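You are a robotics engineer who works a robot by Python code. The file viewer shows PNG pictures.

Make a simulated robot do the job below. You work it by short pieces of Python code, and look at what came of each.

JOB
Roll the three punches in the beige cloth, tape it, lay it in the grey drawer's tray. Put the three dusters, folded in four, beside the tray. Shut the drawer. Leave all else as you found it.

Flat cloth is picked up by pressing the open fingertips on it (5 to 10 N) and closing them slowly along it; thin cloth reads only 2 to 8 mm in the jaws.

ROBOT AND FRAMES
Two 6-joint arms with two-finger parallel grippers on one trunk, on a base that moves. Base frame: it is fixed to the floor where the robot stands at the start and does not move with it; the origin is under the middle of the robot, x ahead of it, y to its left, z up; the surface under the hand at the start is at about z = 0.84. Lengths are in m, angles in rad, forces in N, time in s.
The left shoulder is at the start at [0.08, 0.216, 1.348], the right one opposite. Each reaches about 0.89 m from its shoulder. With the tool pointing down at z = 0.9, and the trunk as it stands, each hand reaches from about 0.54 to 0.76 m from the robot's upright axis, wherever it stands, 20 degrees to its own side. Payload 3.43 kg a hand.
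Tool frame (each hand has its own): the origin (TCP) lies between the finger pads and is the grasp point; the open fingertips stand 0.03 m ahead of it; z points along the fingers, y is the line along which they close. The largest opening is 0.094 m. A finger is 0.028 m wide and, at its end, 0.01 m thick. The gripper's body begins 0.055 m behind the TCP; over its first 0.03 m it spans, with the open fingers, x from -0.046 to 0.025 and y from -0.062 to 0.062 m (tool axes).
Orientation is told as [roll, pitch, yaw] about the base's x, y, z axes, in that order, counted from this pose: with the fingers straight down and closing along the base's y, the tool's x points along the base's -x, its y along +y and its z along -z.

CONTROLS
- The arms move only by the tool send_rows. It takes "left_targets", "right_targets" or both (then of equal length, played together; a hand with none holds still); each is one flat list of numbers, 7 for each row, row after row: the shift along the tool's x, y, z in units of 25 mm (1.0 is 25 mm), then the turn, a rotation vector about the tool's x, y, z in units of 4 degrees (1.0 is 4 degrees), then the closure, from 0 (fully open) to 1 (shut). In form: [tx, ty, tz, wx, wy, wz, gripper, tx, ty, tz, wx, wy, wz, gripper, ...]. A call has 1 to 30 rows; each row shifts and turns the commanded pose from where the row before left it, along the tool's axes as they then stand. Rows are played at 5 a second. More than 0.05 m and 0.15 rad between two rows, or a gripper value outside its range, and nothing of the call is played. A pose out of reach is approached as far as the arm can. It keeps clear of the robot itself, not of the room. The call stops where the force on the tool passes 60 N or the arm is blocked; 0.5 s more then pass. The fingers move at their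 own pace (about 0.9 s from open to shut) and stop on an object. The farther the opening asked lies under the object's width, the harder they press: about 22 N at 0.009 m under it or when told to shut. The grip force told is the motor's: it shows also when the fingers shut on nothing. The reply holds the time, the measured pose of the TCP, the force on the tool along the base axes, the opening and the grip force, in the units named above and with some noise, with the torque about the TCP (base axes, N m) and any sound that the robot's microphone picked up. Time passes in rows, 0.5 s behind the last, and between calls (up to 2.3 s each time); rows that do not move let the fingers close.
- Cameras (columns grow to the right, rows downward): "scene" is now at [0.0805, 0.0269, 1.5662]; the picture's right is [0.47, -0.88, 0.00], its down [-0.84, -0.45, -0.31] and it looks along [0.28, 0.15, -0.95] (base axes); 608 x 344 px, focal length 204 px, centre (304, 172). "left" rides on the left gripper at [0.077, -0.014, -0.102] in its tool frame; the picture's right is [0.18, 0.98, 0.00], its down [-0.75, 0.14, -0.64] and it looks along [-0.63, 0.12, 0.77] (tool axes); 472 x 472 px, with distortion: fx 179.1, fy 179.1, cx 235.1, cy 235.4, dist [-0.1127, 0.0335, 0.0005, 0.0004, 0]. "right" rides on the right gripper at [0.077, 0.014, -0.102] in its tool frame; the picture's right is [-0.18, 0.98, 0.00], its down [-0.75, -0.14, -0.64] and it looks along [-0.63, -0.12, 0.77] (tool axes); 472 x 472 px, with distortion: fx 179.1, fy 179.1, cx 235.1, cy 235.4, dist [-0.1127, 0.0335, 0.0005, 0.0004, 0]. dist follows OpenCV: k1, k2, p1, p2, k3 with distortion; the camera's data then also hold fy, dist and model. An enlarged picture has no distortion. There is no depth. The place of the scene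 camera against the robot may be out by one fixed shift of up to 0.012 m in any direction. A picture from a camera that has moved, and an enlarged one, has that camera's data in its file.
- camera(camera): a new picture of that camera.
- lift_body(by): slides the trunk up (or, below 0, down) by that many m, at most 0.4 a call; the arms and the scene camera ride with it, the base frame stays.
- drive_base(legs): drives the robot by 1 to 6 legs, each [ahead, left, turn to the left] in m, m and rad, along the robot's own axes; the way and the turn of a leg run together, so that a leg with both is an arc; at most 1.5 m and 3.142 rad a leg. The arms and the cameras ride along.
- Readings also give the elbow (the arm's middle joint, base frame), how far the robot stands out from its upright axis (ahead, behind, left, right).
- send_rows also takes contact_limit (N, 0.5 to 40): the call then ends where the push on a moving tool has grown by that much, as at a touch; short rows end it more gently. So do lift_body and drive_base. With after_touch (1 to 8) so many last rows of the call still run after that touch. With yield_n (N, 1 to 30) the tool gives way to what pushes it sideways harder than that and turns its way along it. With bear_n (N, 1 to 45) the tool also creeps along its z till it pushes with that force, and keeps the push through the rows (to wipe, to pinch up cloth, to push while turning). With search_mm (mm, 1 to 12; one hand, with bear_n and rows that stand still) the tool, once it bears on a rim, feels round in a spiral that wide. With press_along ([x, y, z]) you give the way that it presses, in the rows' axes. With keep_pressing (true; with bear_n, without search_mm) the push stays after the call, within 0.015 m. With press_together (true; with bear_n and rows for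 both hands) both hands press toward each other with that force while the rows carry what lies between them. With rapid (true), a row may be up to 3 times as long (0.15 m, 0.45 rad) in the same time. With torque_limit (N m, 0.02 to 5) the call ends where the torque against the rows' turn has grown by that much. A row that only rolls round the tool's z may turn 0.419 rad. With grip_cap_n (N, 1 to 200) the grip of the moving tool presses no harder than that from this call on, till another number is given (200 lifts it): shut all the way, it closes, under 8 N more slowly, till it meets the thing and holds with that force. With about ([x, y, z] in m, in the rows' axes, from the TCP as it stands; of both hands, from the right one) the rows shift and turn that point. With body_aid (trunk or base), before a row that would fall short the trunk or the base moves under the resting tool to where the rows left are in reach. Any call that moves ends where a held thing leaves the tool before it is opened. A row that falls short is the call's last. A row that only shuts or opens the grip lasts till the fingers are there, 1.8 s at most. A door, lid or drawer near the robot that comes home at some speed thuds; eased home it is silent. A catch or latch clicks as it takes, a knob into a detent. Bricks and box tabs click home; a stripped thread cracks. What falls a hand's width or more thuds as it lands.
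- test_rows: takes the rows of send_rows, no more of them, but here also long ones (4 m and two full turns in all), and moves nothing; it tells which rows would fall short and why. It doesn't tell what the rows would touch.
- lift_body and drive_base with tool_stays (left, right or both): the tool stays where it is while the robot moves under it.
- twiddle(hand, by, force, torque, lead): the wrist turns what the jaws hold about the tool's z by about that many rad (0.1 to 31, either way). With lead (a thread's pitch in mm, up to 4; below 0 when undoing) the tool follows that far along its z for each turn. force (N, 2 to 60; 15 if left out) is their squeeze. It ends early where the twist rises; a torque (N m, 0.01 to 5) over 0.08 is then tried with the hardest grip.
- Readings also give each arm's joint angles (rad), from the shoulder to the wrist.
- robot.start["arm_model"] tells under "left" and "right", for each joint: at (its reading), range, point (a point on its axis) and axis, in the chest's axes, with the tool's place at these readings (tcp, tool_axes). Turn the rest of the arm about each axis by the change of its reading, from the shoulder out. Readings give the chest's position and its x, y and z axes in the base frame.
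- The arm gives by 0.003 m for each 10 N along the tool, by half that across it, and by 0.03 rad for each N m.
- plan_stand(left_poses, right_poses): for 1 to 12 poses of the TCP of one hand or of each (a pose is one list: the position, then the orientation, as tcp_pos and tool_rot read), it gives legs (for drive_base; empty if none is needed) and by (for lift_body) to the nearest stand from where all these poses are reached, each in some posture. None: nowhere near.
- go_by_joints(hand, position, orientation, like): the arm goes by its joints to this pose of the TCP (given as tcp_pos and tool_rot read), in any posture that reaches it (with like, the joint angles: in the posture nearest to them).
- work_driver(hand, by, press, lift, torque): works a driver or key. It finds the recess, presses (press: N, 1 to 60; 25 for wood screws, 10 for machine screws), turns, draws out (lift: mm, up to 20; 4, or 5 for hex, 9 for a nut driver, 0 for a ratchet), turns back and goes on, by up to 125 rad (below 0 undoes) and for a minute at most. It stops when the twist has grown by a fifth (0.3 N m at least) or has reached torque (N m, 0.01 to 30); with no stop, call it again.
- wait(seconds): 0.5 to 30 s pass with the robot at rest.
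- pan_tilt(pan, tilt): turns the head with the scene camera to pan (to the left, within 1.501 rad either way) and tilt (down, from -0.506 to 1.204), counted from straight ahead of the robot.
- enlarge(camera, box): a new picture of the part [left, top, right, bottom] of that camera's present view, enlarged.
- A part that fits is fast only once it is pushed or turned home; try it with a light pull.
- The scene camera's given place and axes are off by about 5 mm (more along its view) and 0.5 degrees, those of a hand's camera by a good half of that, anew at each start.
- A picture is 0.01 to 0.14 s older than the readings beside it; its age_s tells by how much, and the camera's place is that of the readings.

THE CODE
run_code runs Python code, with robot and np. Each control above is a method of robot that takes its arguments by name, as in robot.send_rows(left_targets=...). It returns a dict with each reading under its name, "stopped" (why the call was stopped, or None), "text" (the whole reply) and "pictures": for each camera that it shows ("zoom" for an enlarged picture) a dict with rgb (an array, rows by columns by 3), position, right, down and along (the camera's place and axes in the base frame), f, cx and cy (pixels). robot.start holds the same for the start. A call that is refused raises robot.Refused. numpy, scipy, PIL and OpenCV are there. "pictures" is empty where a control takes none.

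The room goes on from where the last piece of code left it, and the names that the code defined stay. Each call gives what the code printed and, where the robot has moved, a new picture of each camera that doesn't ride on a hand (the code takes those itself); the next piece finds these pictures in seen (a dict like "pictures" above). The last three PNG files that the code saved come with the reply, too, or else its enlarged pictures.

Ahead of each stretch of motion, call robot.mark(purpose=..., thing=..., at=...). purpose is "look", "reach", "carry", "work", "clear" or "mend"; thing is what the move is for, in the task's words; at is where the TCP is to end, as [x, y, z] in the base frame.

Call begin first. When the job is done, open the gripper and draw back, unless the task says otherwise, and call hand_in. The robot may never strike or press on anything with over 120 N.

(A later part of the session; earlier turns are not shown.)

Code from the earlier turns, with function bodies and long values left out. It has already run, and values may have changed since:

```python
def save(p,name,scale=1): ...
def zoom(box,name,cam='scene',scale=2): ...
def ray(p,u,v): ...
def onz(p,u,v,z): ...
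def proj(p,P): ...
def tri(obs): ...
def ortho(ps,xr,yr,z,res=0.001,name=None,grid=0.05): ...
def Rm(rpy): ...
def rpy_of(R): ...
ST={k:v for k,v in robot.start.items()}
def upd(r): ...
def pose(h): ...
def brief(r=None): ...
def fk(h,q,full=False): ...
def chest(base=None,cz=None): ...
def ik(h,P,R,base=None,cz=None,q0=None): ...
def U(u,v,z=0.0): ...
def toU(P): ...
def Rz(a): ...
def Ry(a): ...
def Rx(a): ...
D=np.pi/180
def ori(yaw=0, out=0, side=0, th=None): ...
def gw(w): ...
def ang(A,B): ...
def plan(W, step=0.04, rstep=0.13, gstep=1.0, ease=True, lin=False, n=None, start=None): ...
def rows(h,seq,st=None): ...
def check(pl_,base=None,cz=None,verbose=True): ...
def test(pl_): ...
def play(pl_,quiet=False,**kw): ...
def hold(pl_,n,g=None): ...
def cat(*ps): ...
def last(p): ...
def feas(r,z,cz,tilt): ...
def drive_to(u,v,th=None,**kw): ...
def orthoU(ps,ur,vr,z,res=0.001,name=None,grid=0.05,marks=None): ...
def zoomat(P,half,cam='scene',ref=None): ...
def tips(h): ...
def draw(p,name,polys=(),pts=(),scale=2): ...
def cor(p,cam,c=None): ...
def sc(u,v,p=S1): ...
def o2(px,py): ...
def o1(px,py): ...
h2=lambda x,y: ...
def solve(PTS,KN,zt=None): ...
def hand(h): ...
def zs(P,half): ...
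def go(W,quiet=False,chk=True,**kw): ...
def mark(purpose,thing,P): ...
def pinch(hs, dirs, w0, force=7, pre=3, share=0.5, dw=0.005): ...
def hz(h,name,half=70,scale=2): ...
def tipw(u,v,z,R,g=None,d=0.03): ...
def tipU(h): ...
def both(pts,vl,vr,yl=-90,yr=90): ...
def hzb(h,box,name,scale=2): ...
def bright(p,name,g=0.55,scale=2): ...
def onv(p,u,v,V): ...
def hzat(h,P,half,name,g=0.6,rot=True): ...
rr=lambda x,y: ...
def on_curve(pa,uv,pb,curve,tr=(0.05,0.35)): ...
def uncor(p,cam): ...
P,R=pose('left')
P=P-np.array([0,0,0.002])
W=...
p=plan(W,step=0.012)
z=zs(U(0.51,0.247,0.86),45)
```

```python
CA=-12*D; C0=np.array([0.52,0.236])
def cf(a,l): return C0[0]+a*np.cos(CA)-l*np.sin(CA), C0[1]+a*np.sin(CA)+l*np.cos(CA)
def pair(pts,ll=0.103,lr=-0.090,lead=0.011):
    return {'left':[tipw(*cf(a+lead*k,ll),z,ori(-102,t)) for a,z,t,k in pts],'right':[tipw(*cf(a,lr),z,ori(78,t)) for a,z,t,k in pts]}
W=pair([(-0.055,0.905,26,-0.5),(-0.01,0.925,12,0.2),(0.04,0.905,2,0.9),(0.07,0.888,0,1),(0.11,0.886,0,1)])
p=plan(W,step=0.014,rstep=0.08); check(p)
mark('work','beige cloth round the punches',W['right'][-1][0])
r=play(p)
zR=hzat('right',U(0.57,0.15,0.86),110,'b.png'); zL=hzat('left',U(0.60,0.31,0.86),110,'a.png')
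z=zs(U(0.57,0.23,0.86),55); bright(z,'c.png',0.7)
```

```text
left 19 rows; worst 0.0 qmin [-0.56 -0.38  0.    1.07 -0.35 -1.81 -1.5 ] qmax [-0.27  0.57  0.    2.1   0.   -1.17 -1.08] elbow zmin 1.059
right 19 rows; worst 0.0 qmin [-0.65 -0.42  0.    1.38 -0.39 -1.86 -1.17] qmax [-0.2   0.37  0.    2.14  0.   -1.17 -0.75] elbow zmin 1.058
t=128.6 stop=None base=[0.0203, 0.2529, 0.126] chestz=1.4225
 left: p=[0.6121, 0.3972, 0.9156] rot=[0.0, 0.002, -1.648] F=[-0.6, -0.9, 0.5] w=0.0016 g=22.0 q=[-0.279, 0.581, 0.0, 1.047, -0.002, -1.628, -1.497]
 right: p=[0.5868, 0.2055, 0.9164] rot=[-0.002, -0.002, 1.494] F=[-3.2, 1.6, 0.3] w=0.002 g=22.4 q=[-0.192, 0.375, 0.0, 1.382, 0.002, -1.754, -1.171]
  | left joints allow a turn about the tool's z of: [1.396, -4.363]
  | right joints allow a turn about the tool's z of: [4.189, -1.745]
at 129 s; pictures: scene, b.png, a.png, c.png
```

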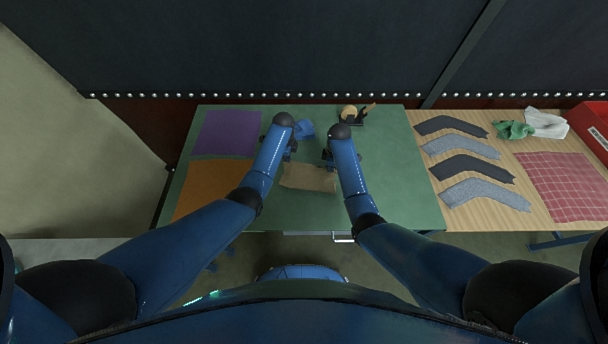

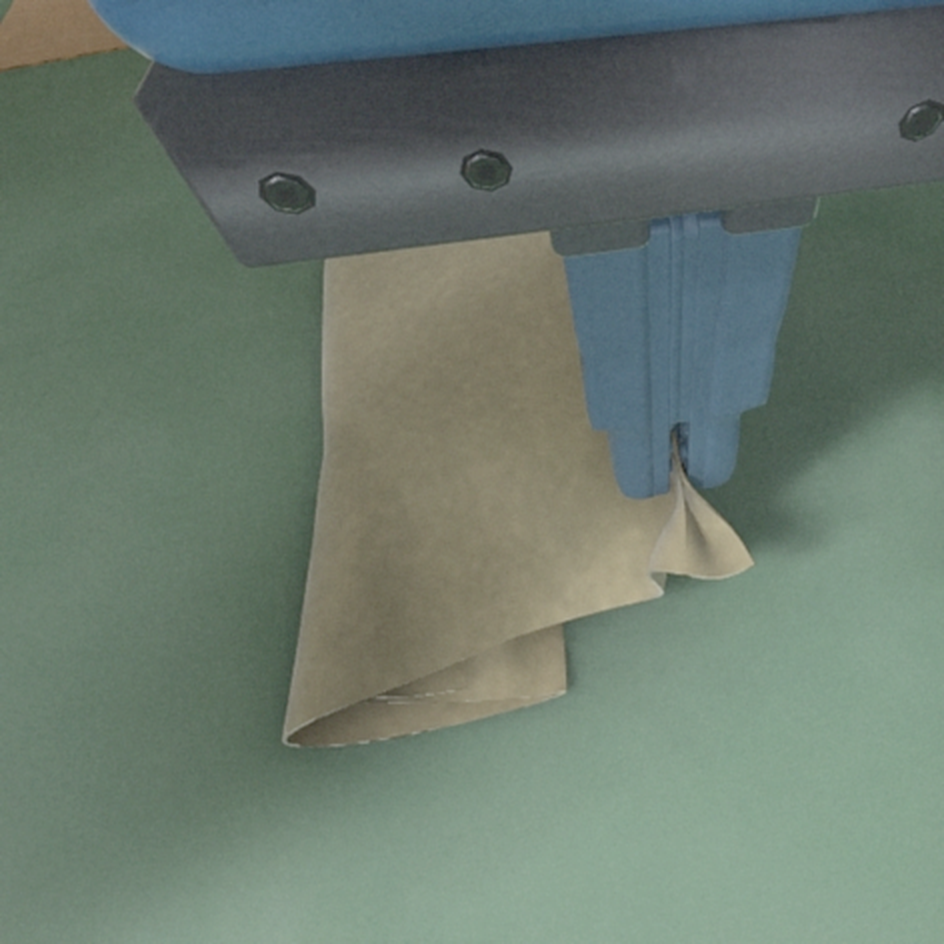

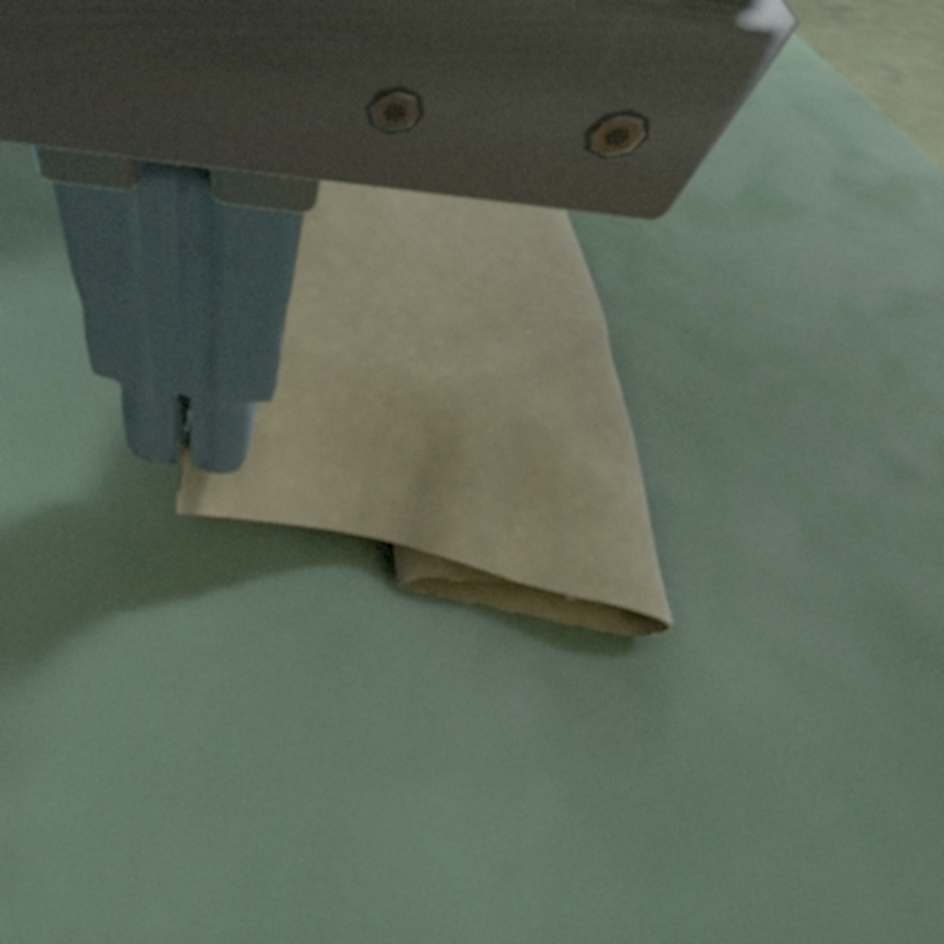

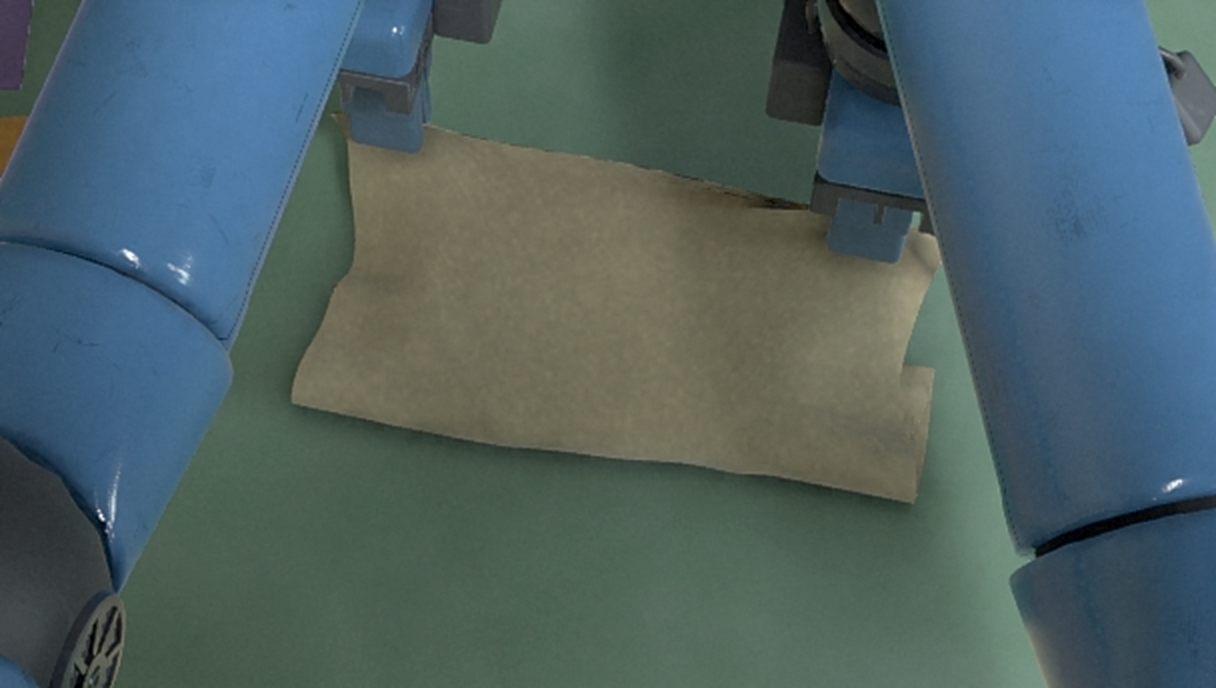

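```python
def tocf(P):
    d=toU(P)[:2]-C0; return np.round([d[0]*np.cos(CA)+d[1]*np.sin(CA),-d[0]*np.sin(CA)+d[1]*np.cos(CA)],4)
for a in((293,403),(500,445),(680,463),(912,501),(933,368)): print(a,tocf(onz(z,*h2(*a),0.846)))
print('Lfar',tocf(onz(zL,*rr(402,585),0.844)),'Lnear',tocf(onz(zL,*rr(672,626),0.846)))
print('Rfar',tocf(onz(zR,*rr(567,690),0.843)),'Rnear',tocf(onz(zR,*rr(284,740),0.845)))
print('before far',tocf(U(0.5757,0.342)),tocf(U(0.553,0.11)))
print(tocf(U(*tipU('left'))),tocf(U(*tipU('right'))))
```

```text
(293, 403) [0.0113 0.1169]
(500, 445) [0.0105 0.0334]
(680, 463) [ 0.0175 -0.0366]
(912, 501) [ 0.0203 -0.1269]
(933, 368) [ 0.0791 -0.1276]
Lfar [0.0692 0.1175] Lnear [0.0102 0.1164]
Rfar [ 0.0808 -0.1273] Rnear [ 0.0193 -0.1262]
before far [0.0324 0.1153] [ 0.0585 -0.1164]
[0.1213 0.1027] [ 0.1104 -0.0903]
at 129 s; pictures: none, as the robot has not moved
```

```python
W=pair([(0.18,0.885,10,1)])
p=plan(W,step=0.01,rstep=0.08); check(p)
r=play(p)
zR=hzat('right',U(0.62,0.14,0.86),120,'b.png'); zL=hzat('left',U(0.65,0.31,0.86),120,'a.png')
z=zs(U(0.62,0.22,0.86),55); bright(z,'c.png',0.7)
```

```text
left 8 rows; worst 0.0 qmin [-0.28  0.58  0.    0.83 -0.05 -1.61 -1.5 ] qmax [-0.27  0.69  0.    1.05 -0.01 -1.36 -1.48] elbow zmin 1.139
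right 8 rows; worst 0.0 qmin [-0.2   0.38  0.    1.25 -0.03 -1.74 -1.21] qmax [-0.16  0.45  0.    1.37 -0.   -1.53 -1.17] elbow zmin 1.1
t=130.5 stop=None base=[0.0203, 0.2529, 0.126] chestz=1.4225
 left: p=[0.6761, 0.3916, 0.9137] rot=[0.166, 0.038, -1.639] F=[-0.6, -2.7, 0.1] w=0.0016 g=21.9 q=[-0.29, 0.71, 0.0, 0.799, -0.054, -1.347, -1.475]
 right: p=[0.6513, 0.2001, 0.9139] rot=[-0.169, -0.035, 1.499] F=[-3.7, 1.6, -0.5] w=0.002 g=22.4 q=[-0.157, 0.454, 0.0, 1.244, -0.028, -1.525, -1.211]
  | left joints allow a turn about the tool's z of: [1.396, -4.363]
  | right joints allow a turn about the tool's z of: [4.189, -1.745]
at 131 s; pictures: scene, b.png, a.png, c.png
```

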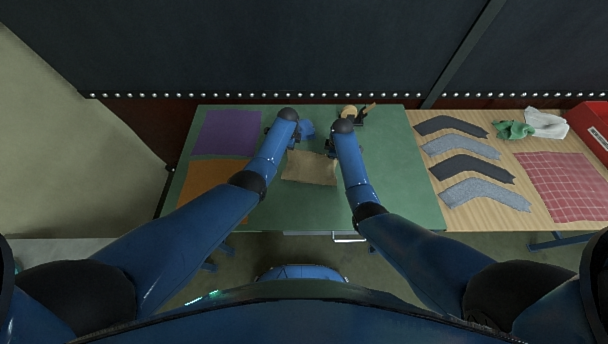

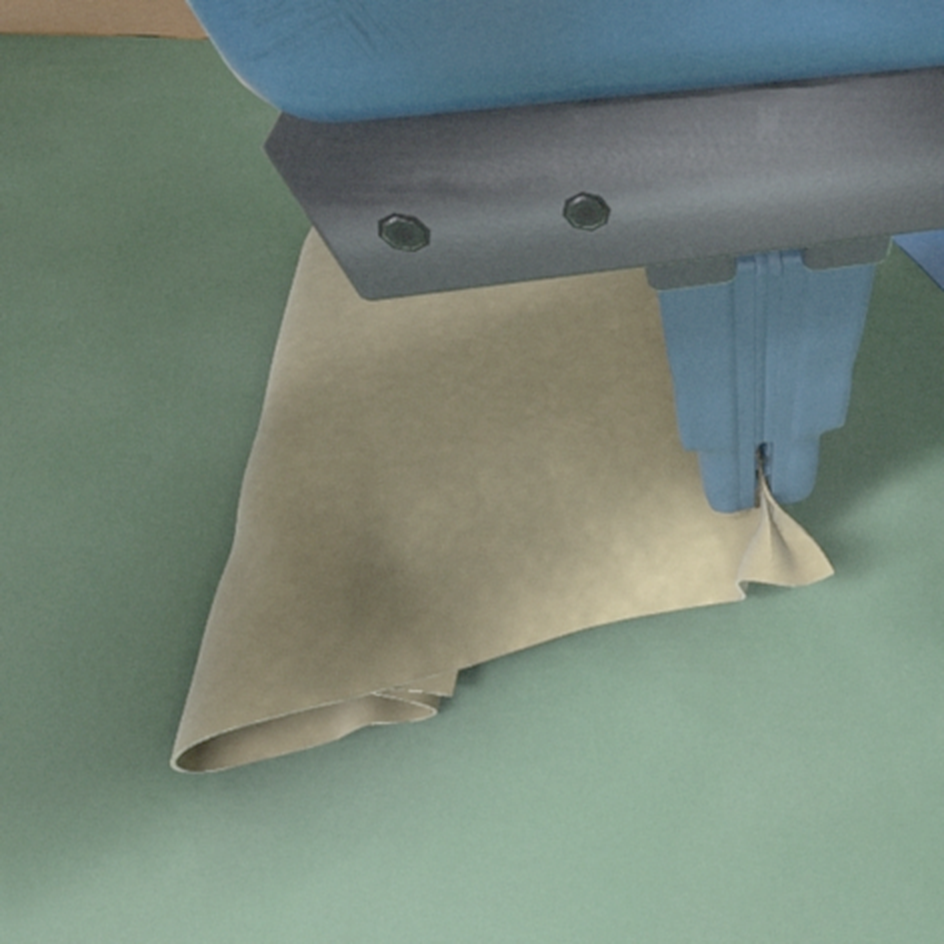

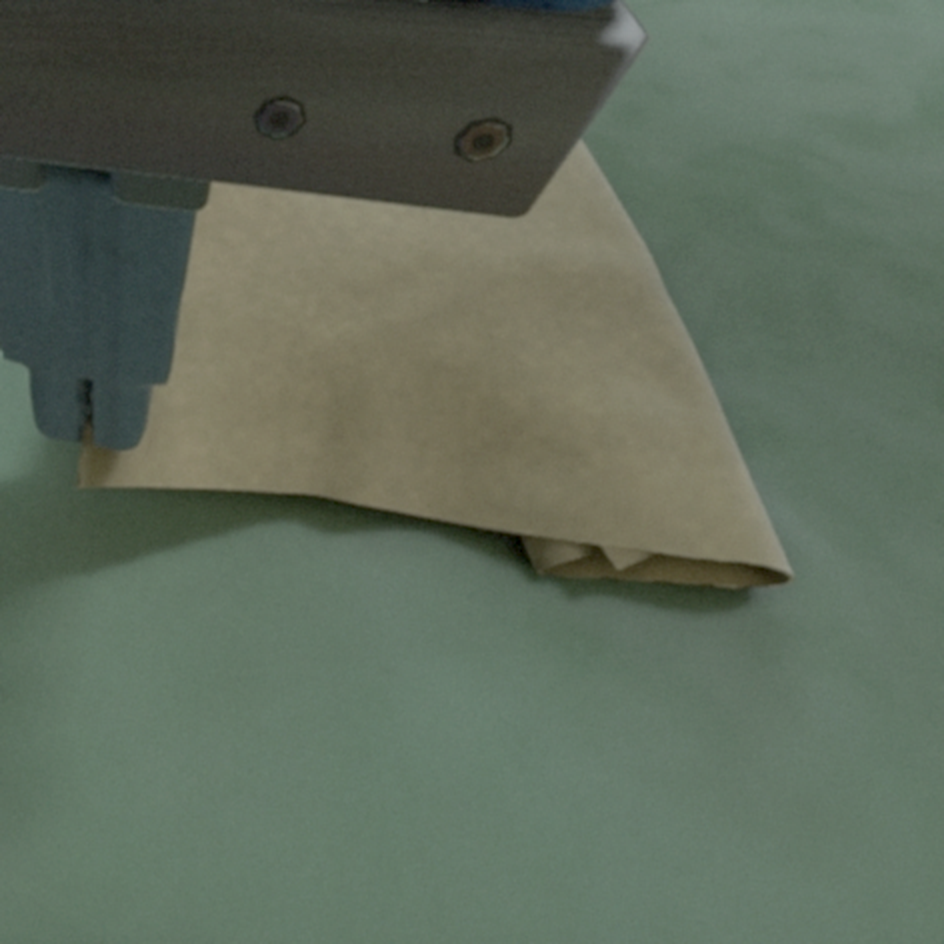

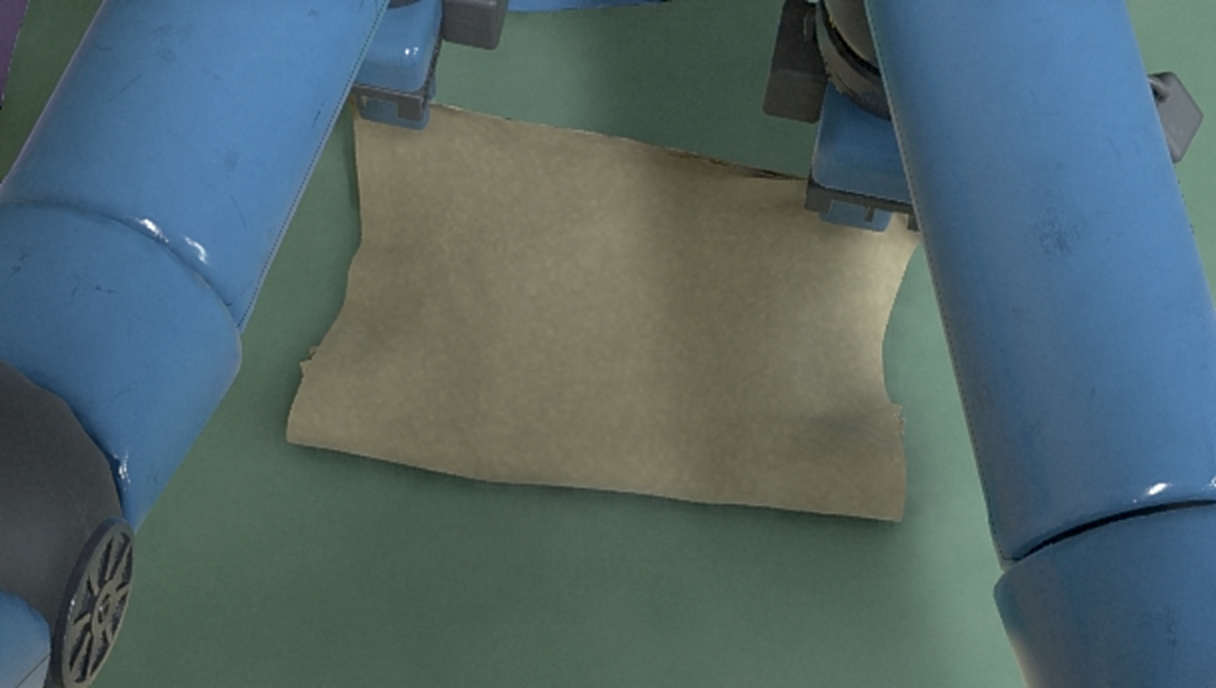

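```python
for a in((288,441),(480,480),(700,501),(901,520)): print(a,tocf(onz(z,*h2(*a),0.848)))
print('Lfar',tocf(onz(zL,*rr(538,573),0.843)),'Lnear',tocf(onz(zL,*rr(792,574),0.846)),'Linner',tocf(onz(zL,*rr(618,570),0.85)))
print('Rfar',tocf(onz(zR,*rr(437,708),0.843)),'Rnear',tocf(onz(zR,*rr(172,765),0.845)),'Rinner',tocf(onz(zR,*rr(453,695),0.848)),tocf(onz(zR,*rr(373,692),0.848)))
print(tocf(U(*tipU('left'))),tocf(U(*tipU('right'))))
zR2=hzat('right',U(*cf(0.08,-0.125),0.848),45,'b.png'); zL2=hzat('left',U(*cf(0.075,0.117),0.848),45,'a.png')
```

```text
(288, 441) [0.0439 0.1141]
(480, 480) [0.0428 0.0354]
(700, 501) [ 0.0518 -0.0513]
(901, 520) [ 0.06 -0.13]
Lfar [0.0915 0.1192] Lnear [0.0447 0.1138] Linner [0.0786 0.1188]
Rfar [ 0.1077 -0.1245] Rnear [ 0.0597 -0.1283] Rinner [ 0.1118 -0.1238] [ 0.0953 -0.1208]
[0.1905 0.103 ] [ 0.1801 -0.0899]
at 131 s; pictures: b.png, a.png
```

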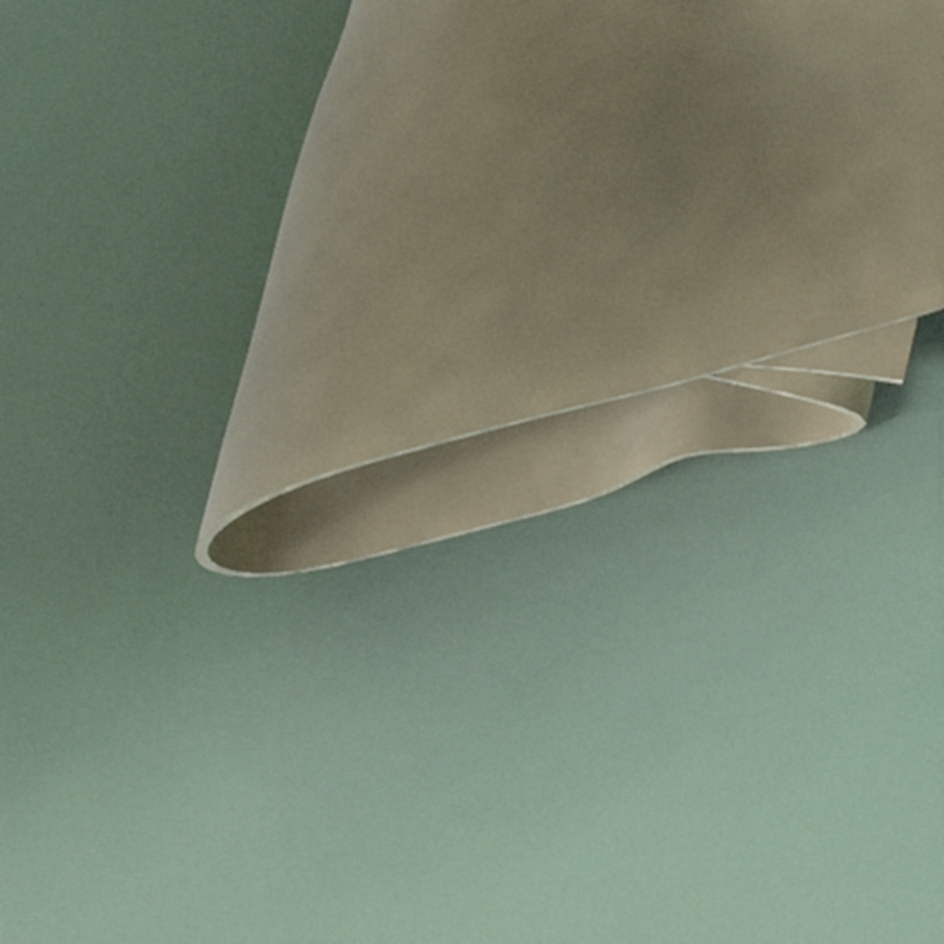

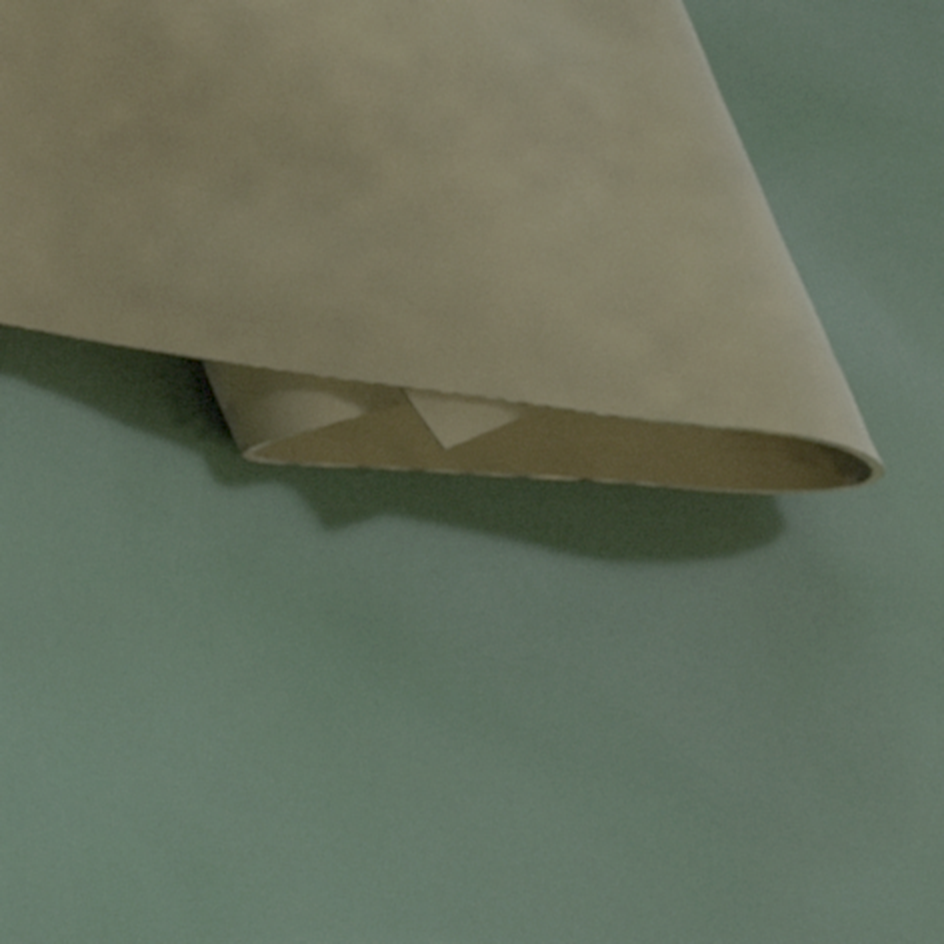

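```python
W={'left':[tipw(*cf(0.210,0.113),0.878,ori(-98,14)),tipw(*cf(0.215,0.115),0.853,ori(-97,16))],
   'right':[tipw(*cf(0.212,-0.080),0.878,ori(82,14)),tipw(*cf(0.217,-0.078),0.853,ori(83,16))]}
p=plan(W,step=0.01,rstep=0.08); check(p)
mark('work','beige cloth round the punches',W['right'][-1][0])
r=play(p)
zR2=hzat('right',U(*cf(0.11,-0.115),0.848),70,'b.png'); zL2=hzat('left',U(*cf(0.09,0.117),0.848),70,'a.png')
z=zs(U(0.65,0.22,0.86),55); bright(z,'c.png',0.7)
```

```text
left 7 rows; worst 0.0 qmin [-0.28  0.71  0.    0.61 -0.09 -1.34 -1.47] qmax [-0.27  0.75  0.    0.81 -0.06 -1.09 -1.38] elbow zmin 1.171
right 7 rows; worst 0.0 qmin [-0.17  0.47  0.    1.03 -0.05 -1.5  -1.28] qmax [-0.16  0.51  0.    1.22 -0.03 -1.27 -1.22] elbow zmin 1.116
t=132.7 stop=None base=[0.0203, 0.2529, 0.126] chestz=1.4225
 left: p=[0.6986, 0.4019, 0.8824] rot=[0.277, 0.033, -1.552] F=[1.3, -0.3, 0.0] w=0.0016 g=21.5 q=[-0.276, 0.771, 0.0, 0.567, -0.089, -1.073, -1.377]
 right: p=[0.6853, 0.2091, 0.8828] rot=[-0.276, -0.031, 1.592] F=[0.6, 1.7, -0.4] w=0.002 g=22.4 q=[-0.161, 0.513, 0.0, 1.033, -0.045, -1.272, -1.29]
  | left joints allow a turn about the tool's z of: [1.571, -4.363]
  | right joints allow a turn about the tool's z of: [4.189, -1.571]
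at 133 s; pictures: scene, b.png, a.png, c.png
```

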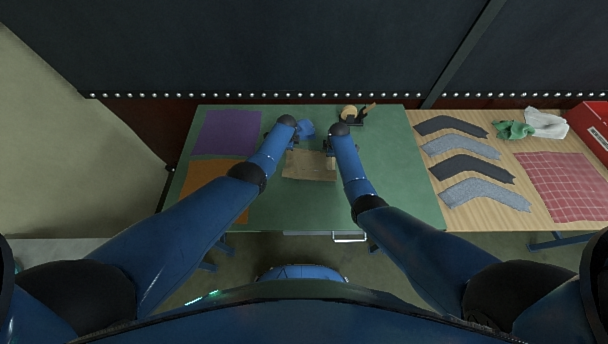

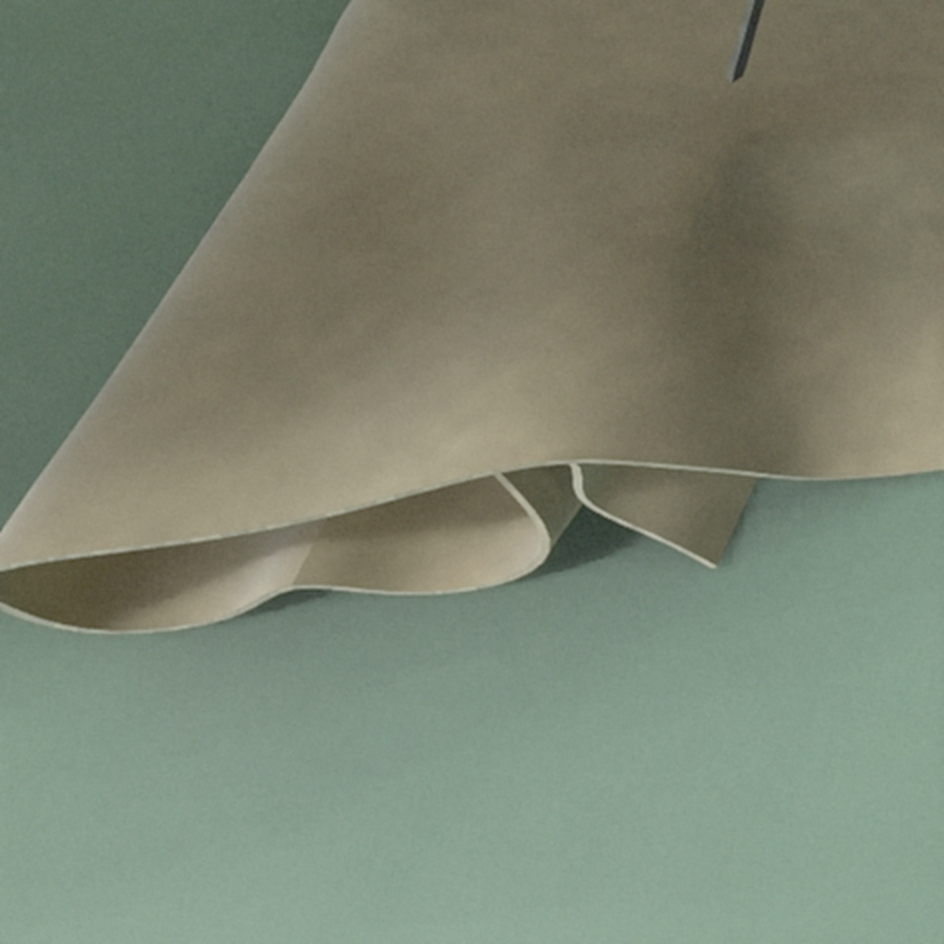

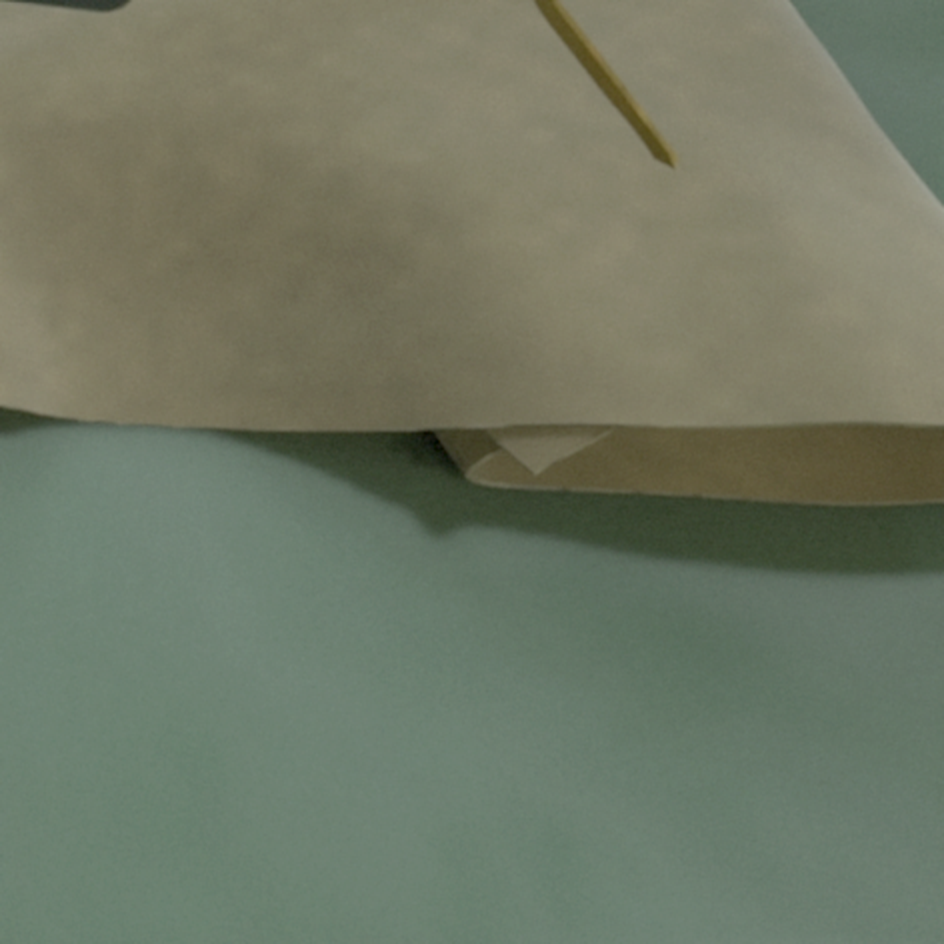

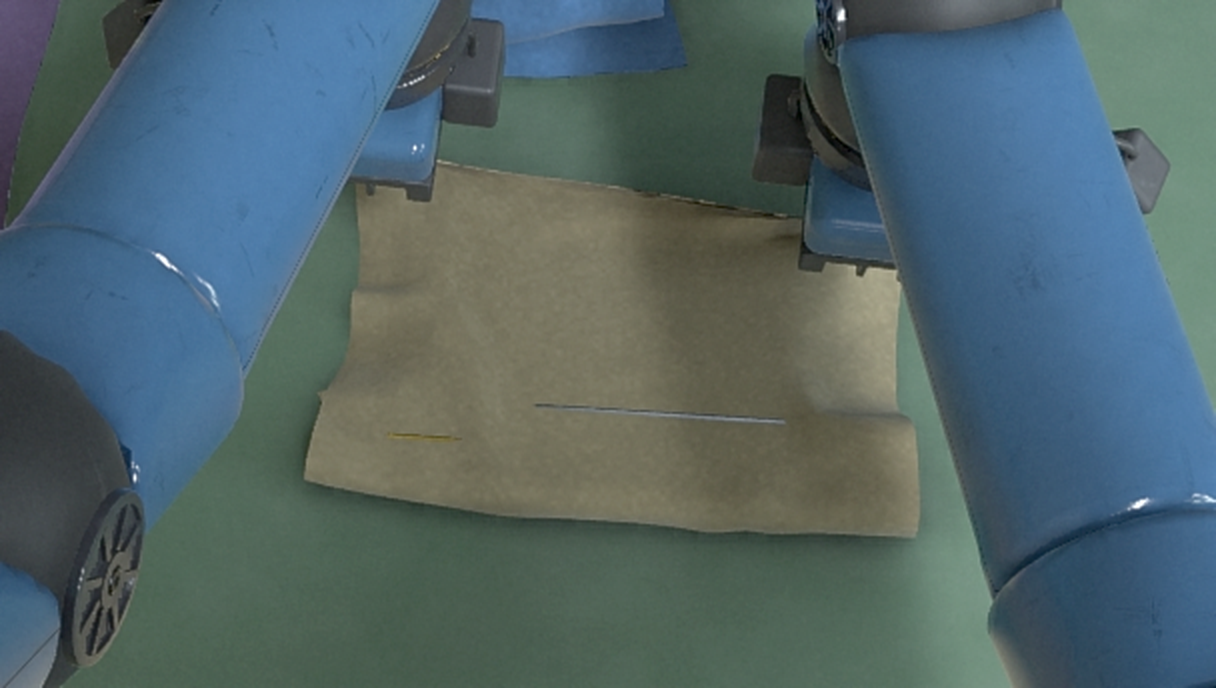

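```python
for a in((305,480),(500,515),(720,530),(915,536)): print('near',toU(onz(z,*h2(*a),0.849)).round(4))
for a in((535,405),(785,422),(388,435),(460,438)): print('poke',toU(onz(z,*h2(*a),0.861)).round(4))
X,e=tri([(zR2,*rr(738,78)),(z,*h2(785,422))]); print(toU(X).round(4),e)
X,e=tri([(zL2,*rr(674,167)),(z,*h2(388,435))]); print(toU(X).round(4),e)
print('Rfar',toU(onz(zR2,*rr(548,550),0.846)),'Rinner end',toU(onz(zR2,*rr(716,567),0.841)),'Lfar',toU(onz(zL2,*rr(468,478),0.846)))
print(tipU('left'),tipU('right'))
```

```text
near [0.5984 0.3367 0.849 ]
near [0.5826 0.2584 0.849 ]
near [0.5759 0.171  0.849 ]
near [0.5733 0.0936 0.849 ]
poke [0.6264 0.2444 0.861 ]
poke [0.6186 0.1439 0.861 ]
poke [0.6124 0.3032 0.861 ]
poke [0.6111 0.2744 0.861 ]
[0.6219 0.1435 0.8561] [0.00048205950076796243, 0.0004820595007679246]
[0.6159 0.3042 0.8544] [0.0005367109046754478, 0.0005367109046755221]
Rfar [0.61017347 0.09163998 0.846     ] Rinner end [0.62351552 0.08851475 0.841     ] Lfar [0.64423502 0.3335046  0.846     ]
[0.75459471 0.30421291 0.85355931] [0.71543151 0.11492329 0.85394927]
at 133 s; pictures: none, as the robot has not moved
```

```python
mark('reach','bundle of punches in cloth',U(0.607,0.226,0.873))
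tl,tr=tipU('left'),tipU('right')
W={'left':[tipw(tl[0]+0.003,tl[1],0.854,ori(-97,16),gw(0.018)),tipw(tl[0]+0.012,tl[1]+0.003,0.868,ori(-97,18),gw(0.022)),tipw(0.73,0.34,0.895,ori(-95,16),None),tipw(0.60,0.42,0.895,ori(-92,4,-20),gw(0.06))],
   'right':[tipw(tr[0]+0.003,tr[1],0.854,ori(83,16),gw(0.018)),tipw(tr[0]+0.014,tr[1],0.868,ori(83,17),gw(0.024)),tipw(0.70,0.14,0.895,ori(84,12),gw(0.04)),tipw(0.607,0.226,0.882,ori(85.6,0),gw(0.072))]}
p=plan(W,step=0.025,gstep=0.19); check(p); r=play(p)
zR2=hzat('right',U(0.61,0.19,0.85),110,'b.png')
_=orthoU([zR2],(0.54,0.72),(0.07,0.33),0.85,res=0.0003,name='a.png',grid=0.02)
z=zs(U(0.65,0.22,0.86),55); bright(z,'c.png',0.7)
```

```text
left 12 rows; worst 0.0 qmin [-0.27  0.27  0.    0.6  -0.09 -1.73 -1.61] qmax [ 0.09  0.76  0.    1.52  0.36 -1.08 -1.38] elbow zmin 1.083
right 12 rows; worst 0.0 qmin [-0.4   0.46  0.    1.02 -0.05 -1.7  -1.28] qmax [-0.17  0.54  0.    1.24  0.   -1.27 -1.11] elbow zmin 1.114
t=135.9 stop=None base=[0.0203, 0.2529, 0.126] chestz=1.4225
 left: p=[0.5351, 0.5072, 0.9225] rot=[0.089, -0.346, -1.48] F=[0.6, 0.5, -0.7] w=0.0604 g=0.1 q=[0.084, 0.272, 0.0, 1.511, 0.358, -1.724, -1.613]
 right: p=[0.5718, 0.3055, 0.9111] rot=[0.0, 0.0, 1.628] F=[-1.4, -4.0, 0.8] w=0.0724 g=0.0 q=[-0.387, 0.461, 0.0, 1.234, 0.0, -1.693, -1.11]
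  | left joints allow a turn about the tool's z of: [1.396, -4.538]
  | right joints allow a turn about the tool's z of: [4.014, -1.745]
at 136 s; pictures: scene, b.png, a.png, c.png
```

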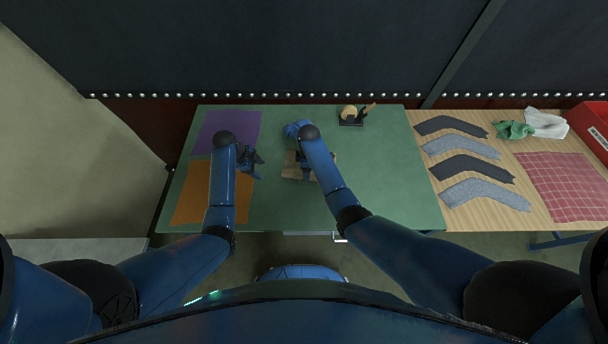

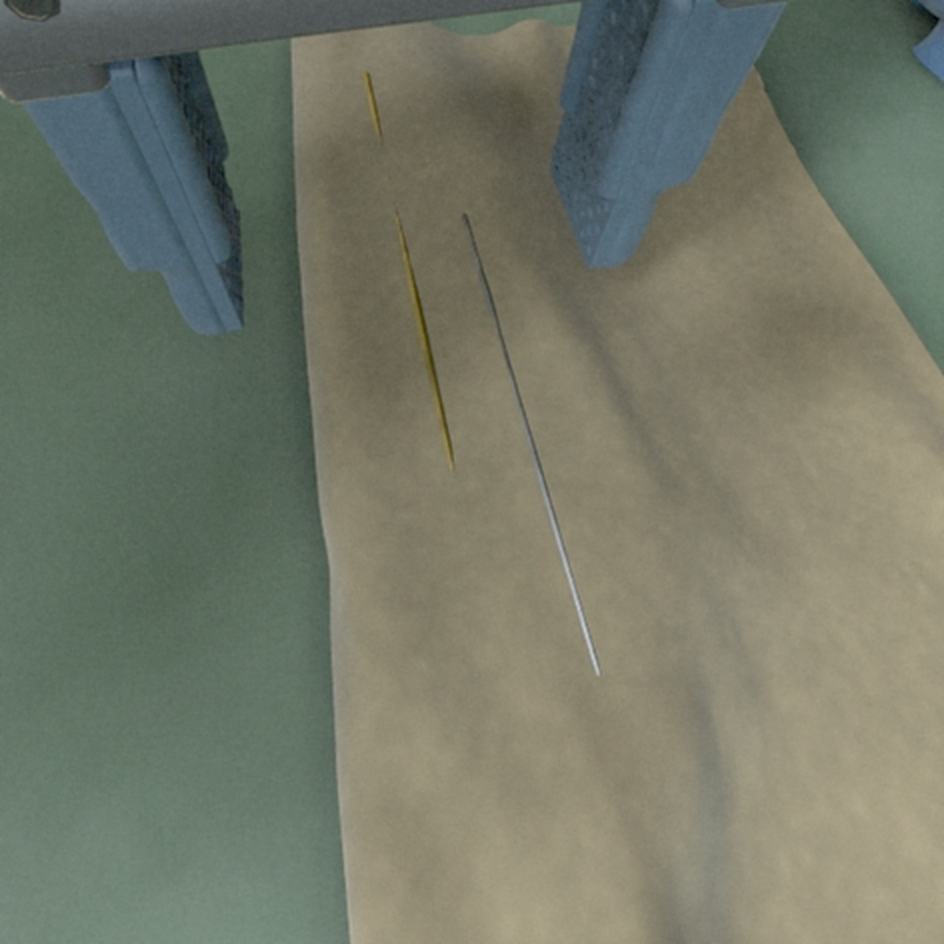

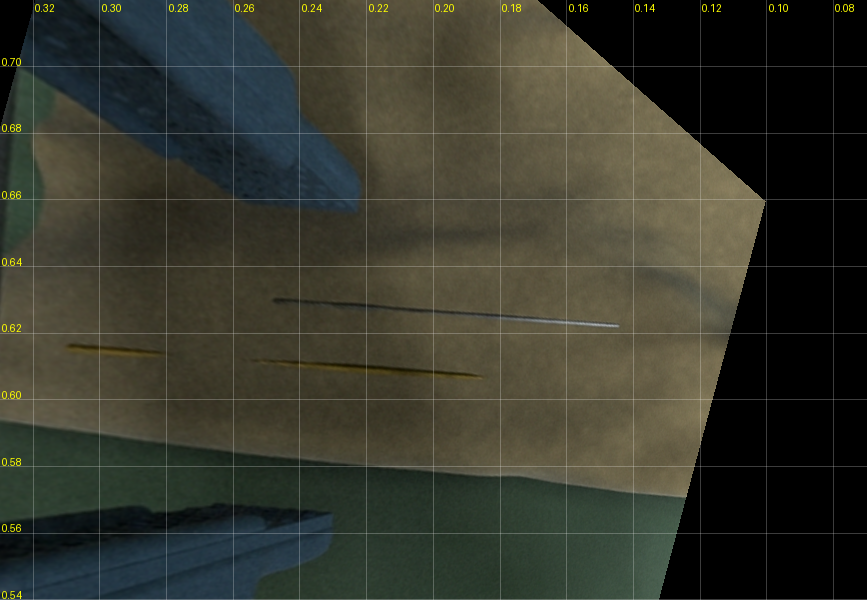

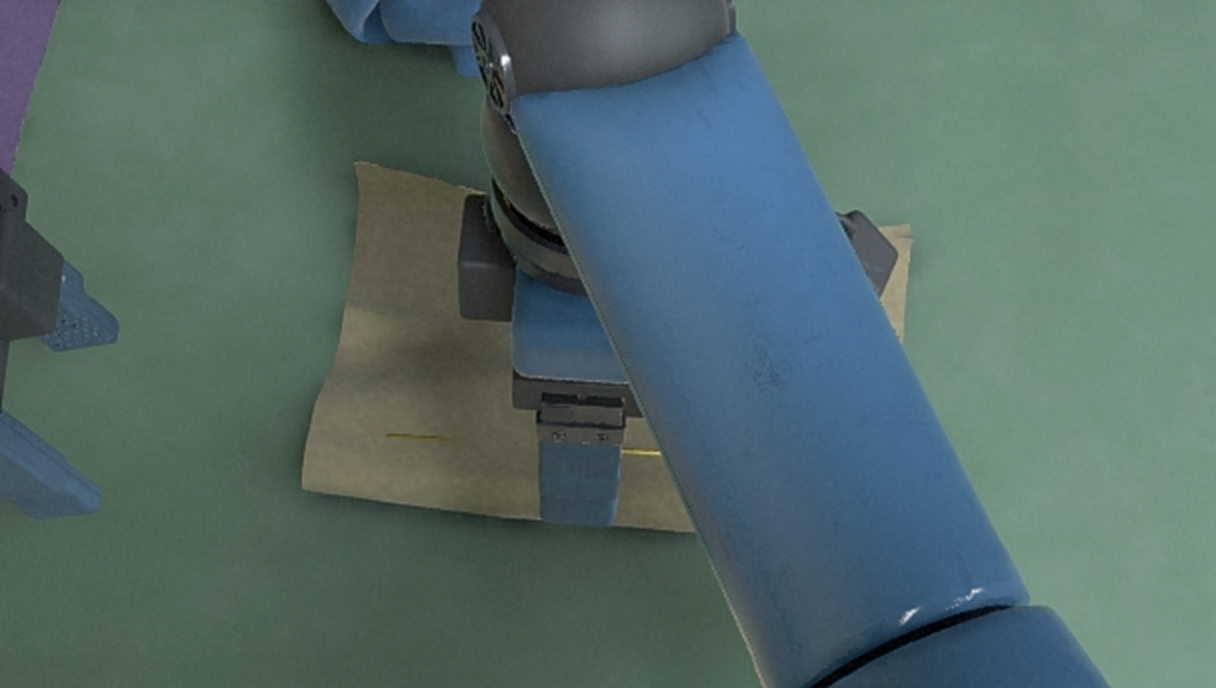

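```python
Ra=ori(85.7)
seq=[tipw(0.611,0.221,zz,Ra,gw(w)) for zz,w in((0.874,0.074),(0.864,0.074),(0.855,0.074),(0.849,0.074))]
seq+=[tipw(0.6095,0.221,0.849,Ra,gw(0.067)),tipw(0.6085,0.221,0.848,Ra,gw(0.063)),tipw(0.608,0.221,0.845,Ra,gw(0.063)),tipw(0.608,0.221,0.8432,Ra,gw(0.063))]
r=play({'right':seq},quiet=True); print(ST['right_force'],tipU('right'))
zR2=hzat('right',U(0.61,0.19,0.85),110,'a.png')
P,R=pose('right')
r=play({'right':[(P,R,gw(w)) for w in(0.057,0.0,0.0)]})
zR2=hzat('right',U(0.61,0.19,0.85),110,'b.png')
```

```text
[-0.2, -2.4, 3.1] [0.60800685 0.22078035 0.84350006]
t=139.5 stop=None base=[0.0203, 0.2529, 0.126] chestz=1.4225
 left: p=[0.5348, 0.5071, 0.9231] rot=[0.089, -0.346, -1.48] F=[0.5, 0.7, -0.9] w=0.0604 g=0.1 q=[0.084, 0.272, 0.0, 1.515, 0.358, -1.726, -1.611]
 right: p=[0.5728, 0.3008, 0.8731] rot=[-0.007, 0.0, 1.627] F=[-0.7, -2.4, 0.5] w=0.052 g=21.7 q=[-0.38, 0.457, 0.0, 1.119, -0.003, -1.569, -1.117]
  | right joints allow a turn about the tool's z of: [4.014, -1.745]
at 140 s; pictures: scene, a.png, b.png
```

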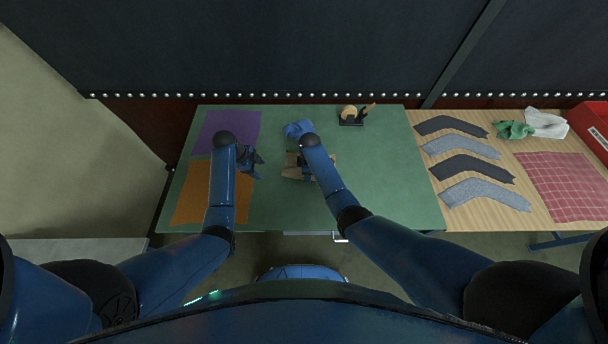

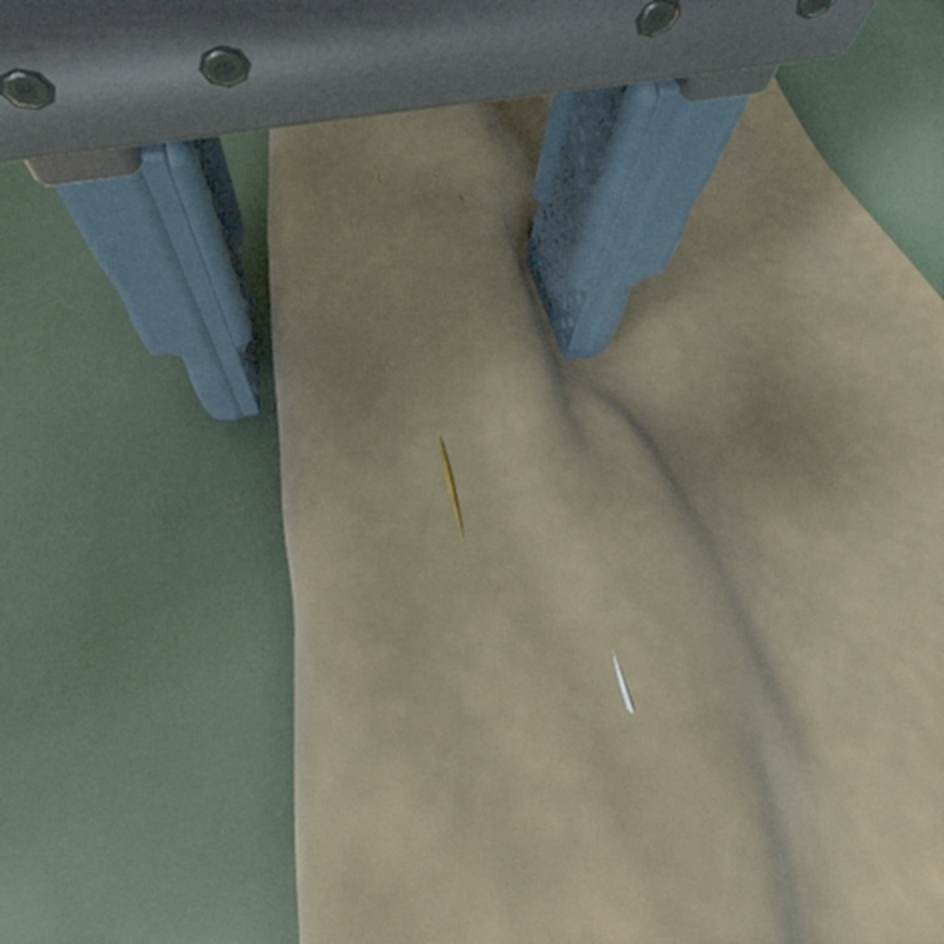

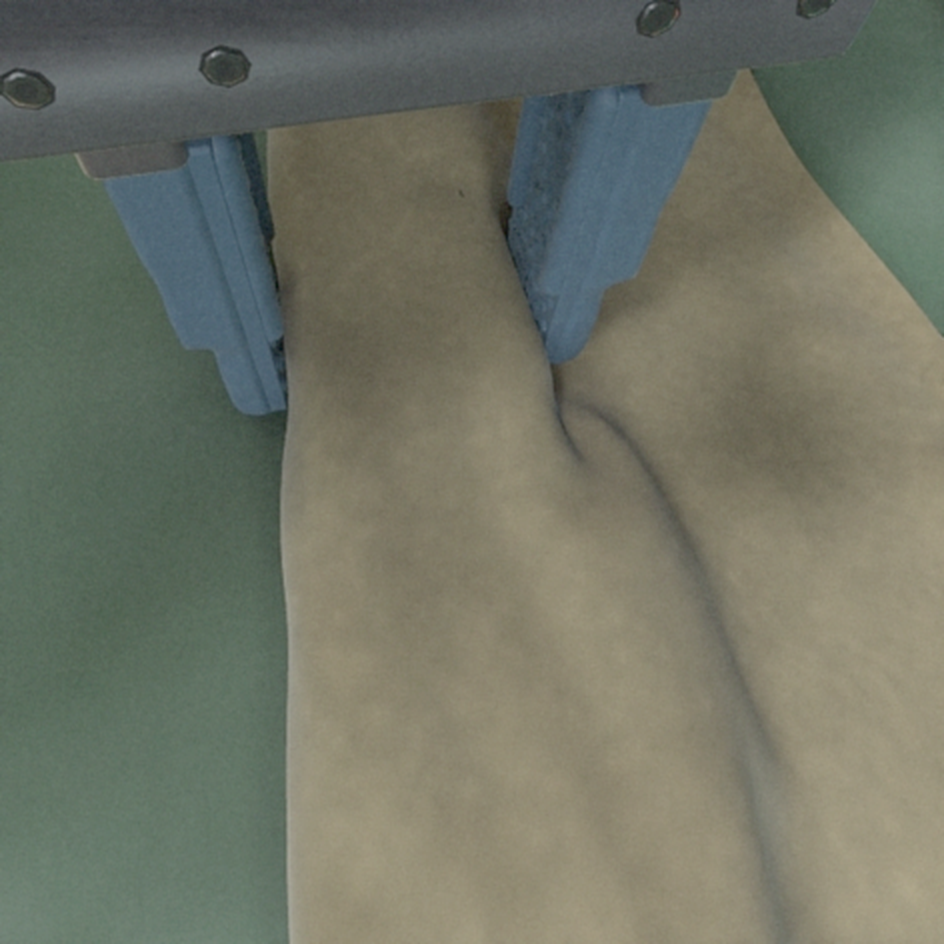

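```python
mark('work','roll',U(0.60,0.225,1.01))
r=go({'right':[tipw(0.607,0.221,0.868,Ra)]},step=0.008)
zL2=hzat('left',U(0.61,0.30,0.87),60,'a.png'); zR2=hzat('right',U(0.61,0.19,0.87),130,'b.png'); print(ST['right_moment'])
```

```text
t=141.0 stop=None base=[0.0203, 0.2529, 0.126] chestz=1.4224
 left: p=[0.5351, 0.5071, 0.923] rot=[0.089, -0.346, -1.48] F=[-0.2, 0.5, -0.4] w=0.0604 g=0.2 q=[0.084, 0.272, 0.0, 1.517, 0.358, -1.728, -1.611]
 right: p=[0.5724, 0.3005, 0.8963] rot=[0.005, 0.002, 1.635] F=[-0.1, 1.3, -6.0] w=0.0332 g=21.8 q=[-0.379, 0.457, 0.0, 1.192, 0.002, -1.655, -1.127]
  | right joints allow a turn about the tool's z of: [4.014, -1.745]
[-0.18, -0.36, -0.18]
at 141 s; pictures: scene, a.png, b.png
```

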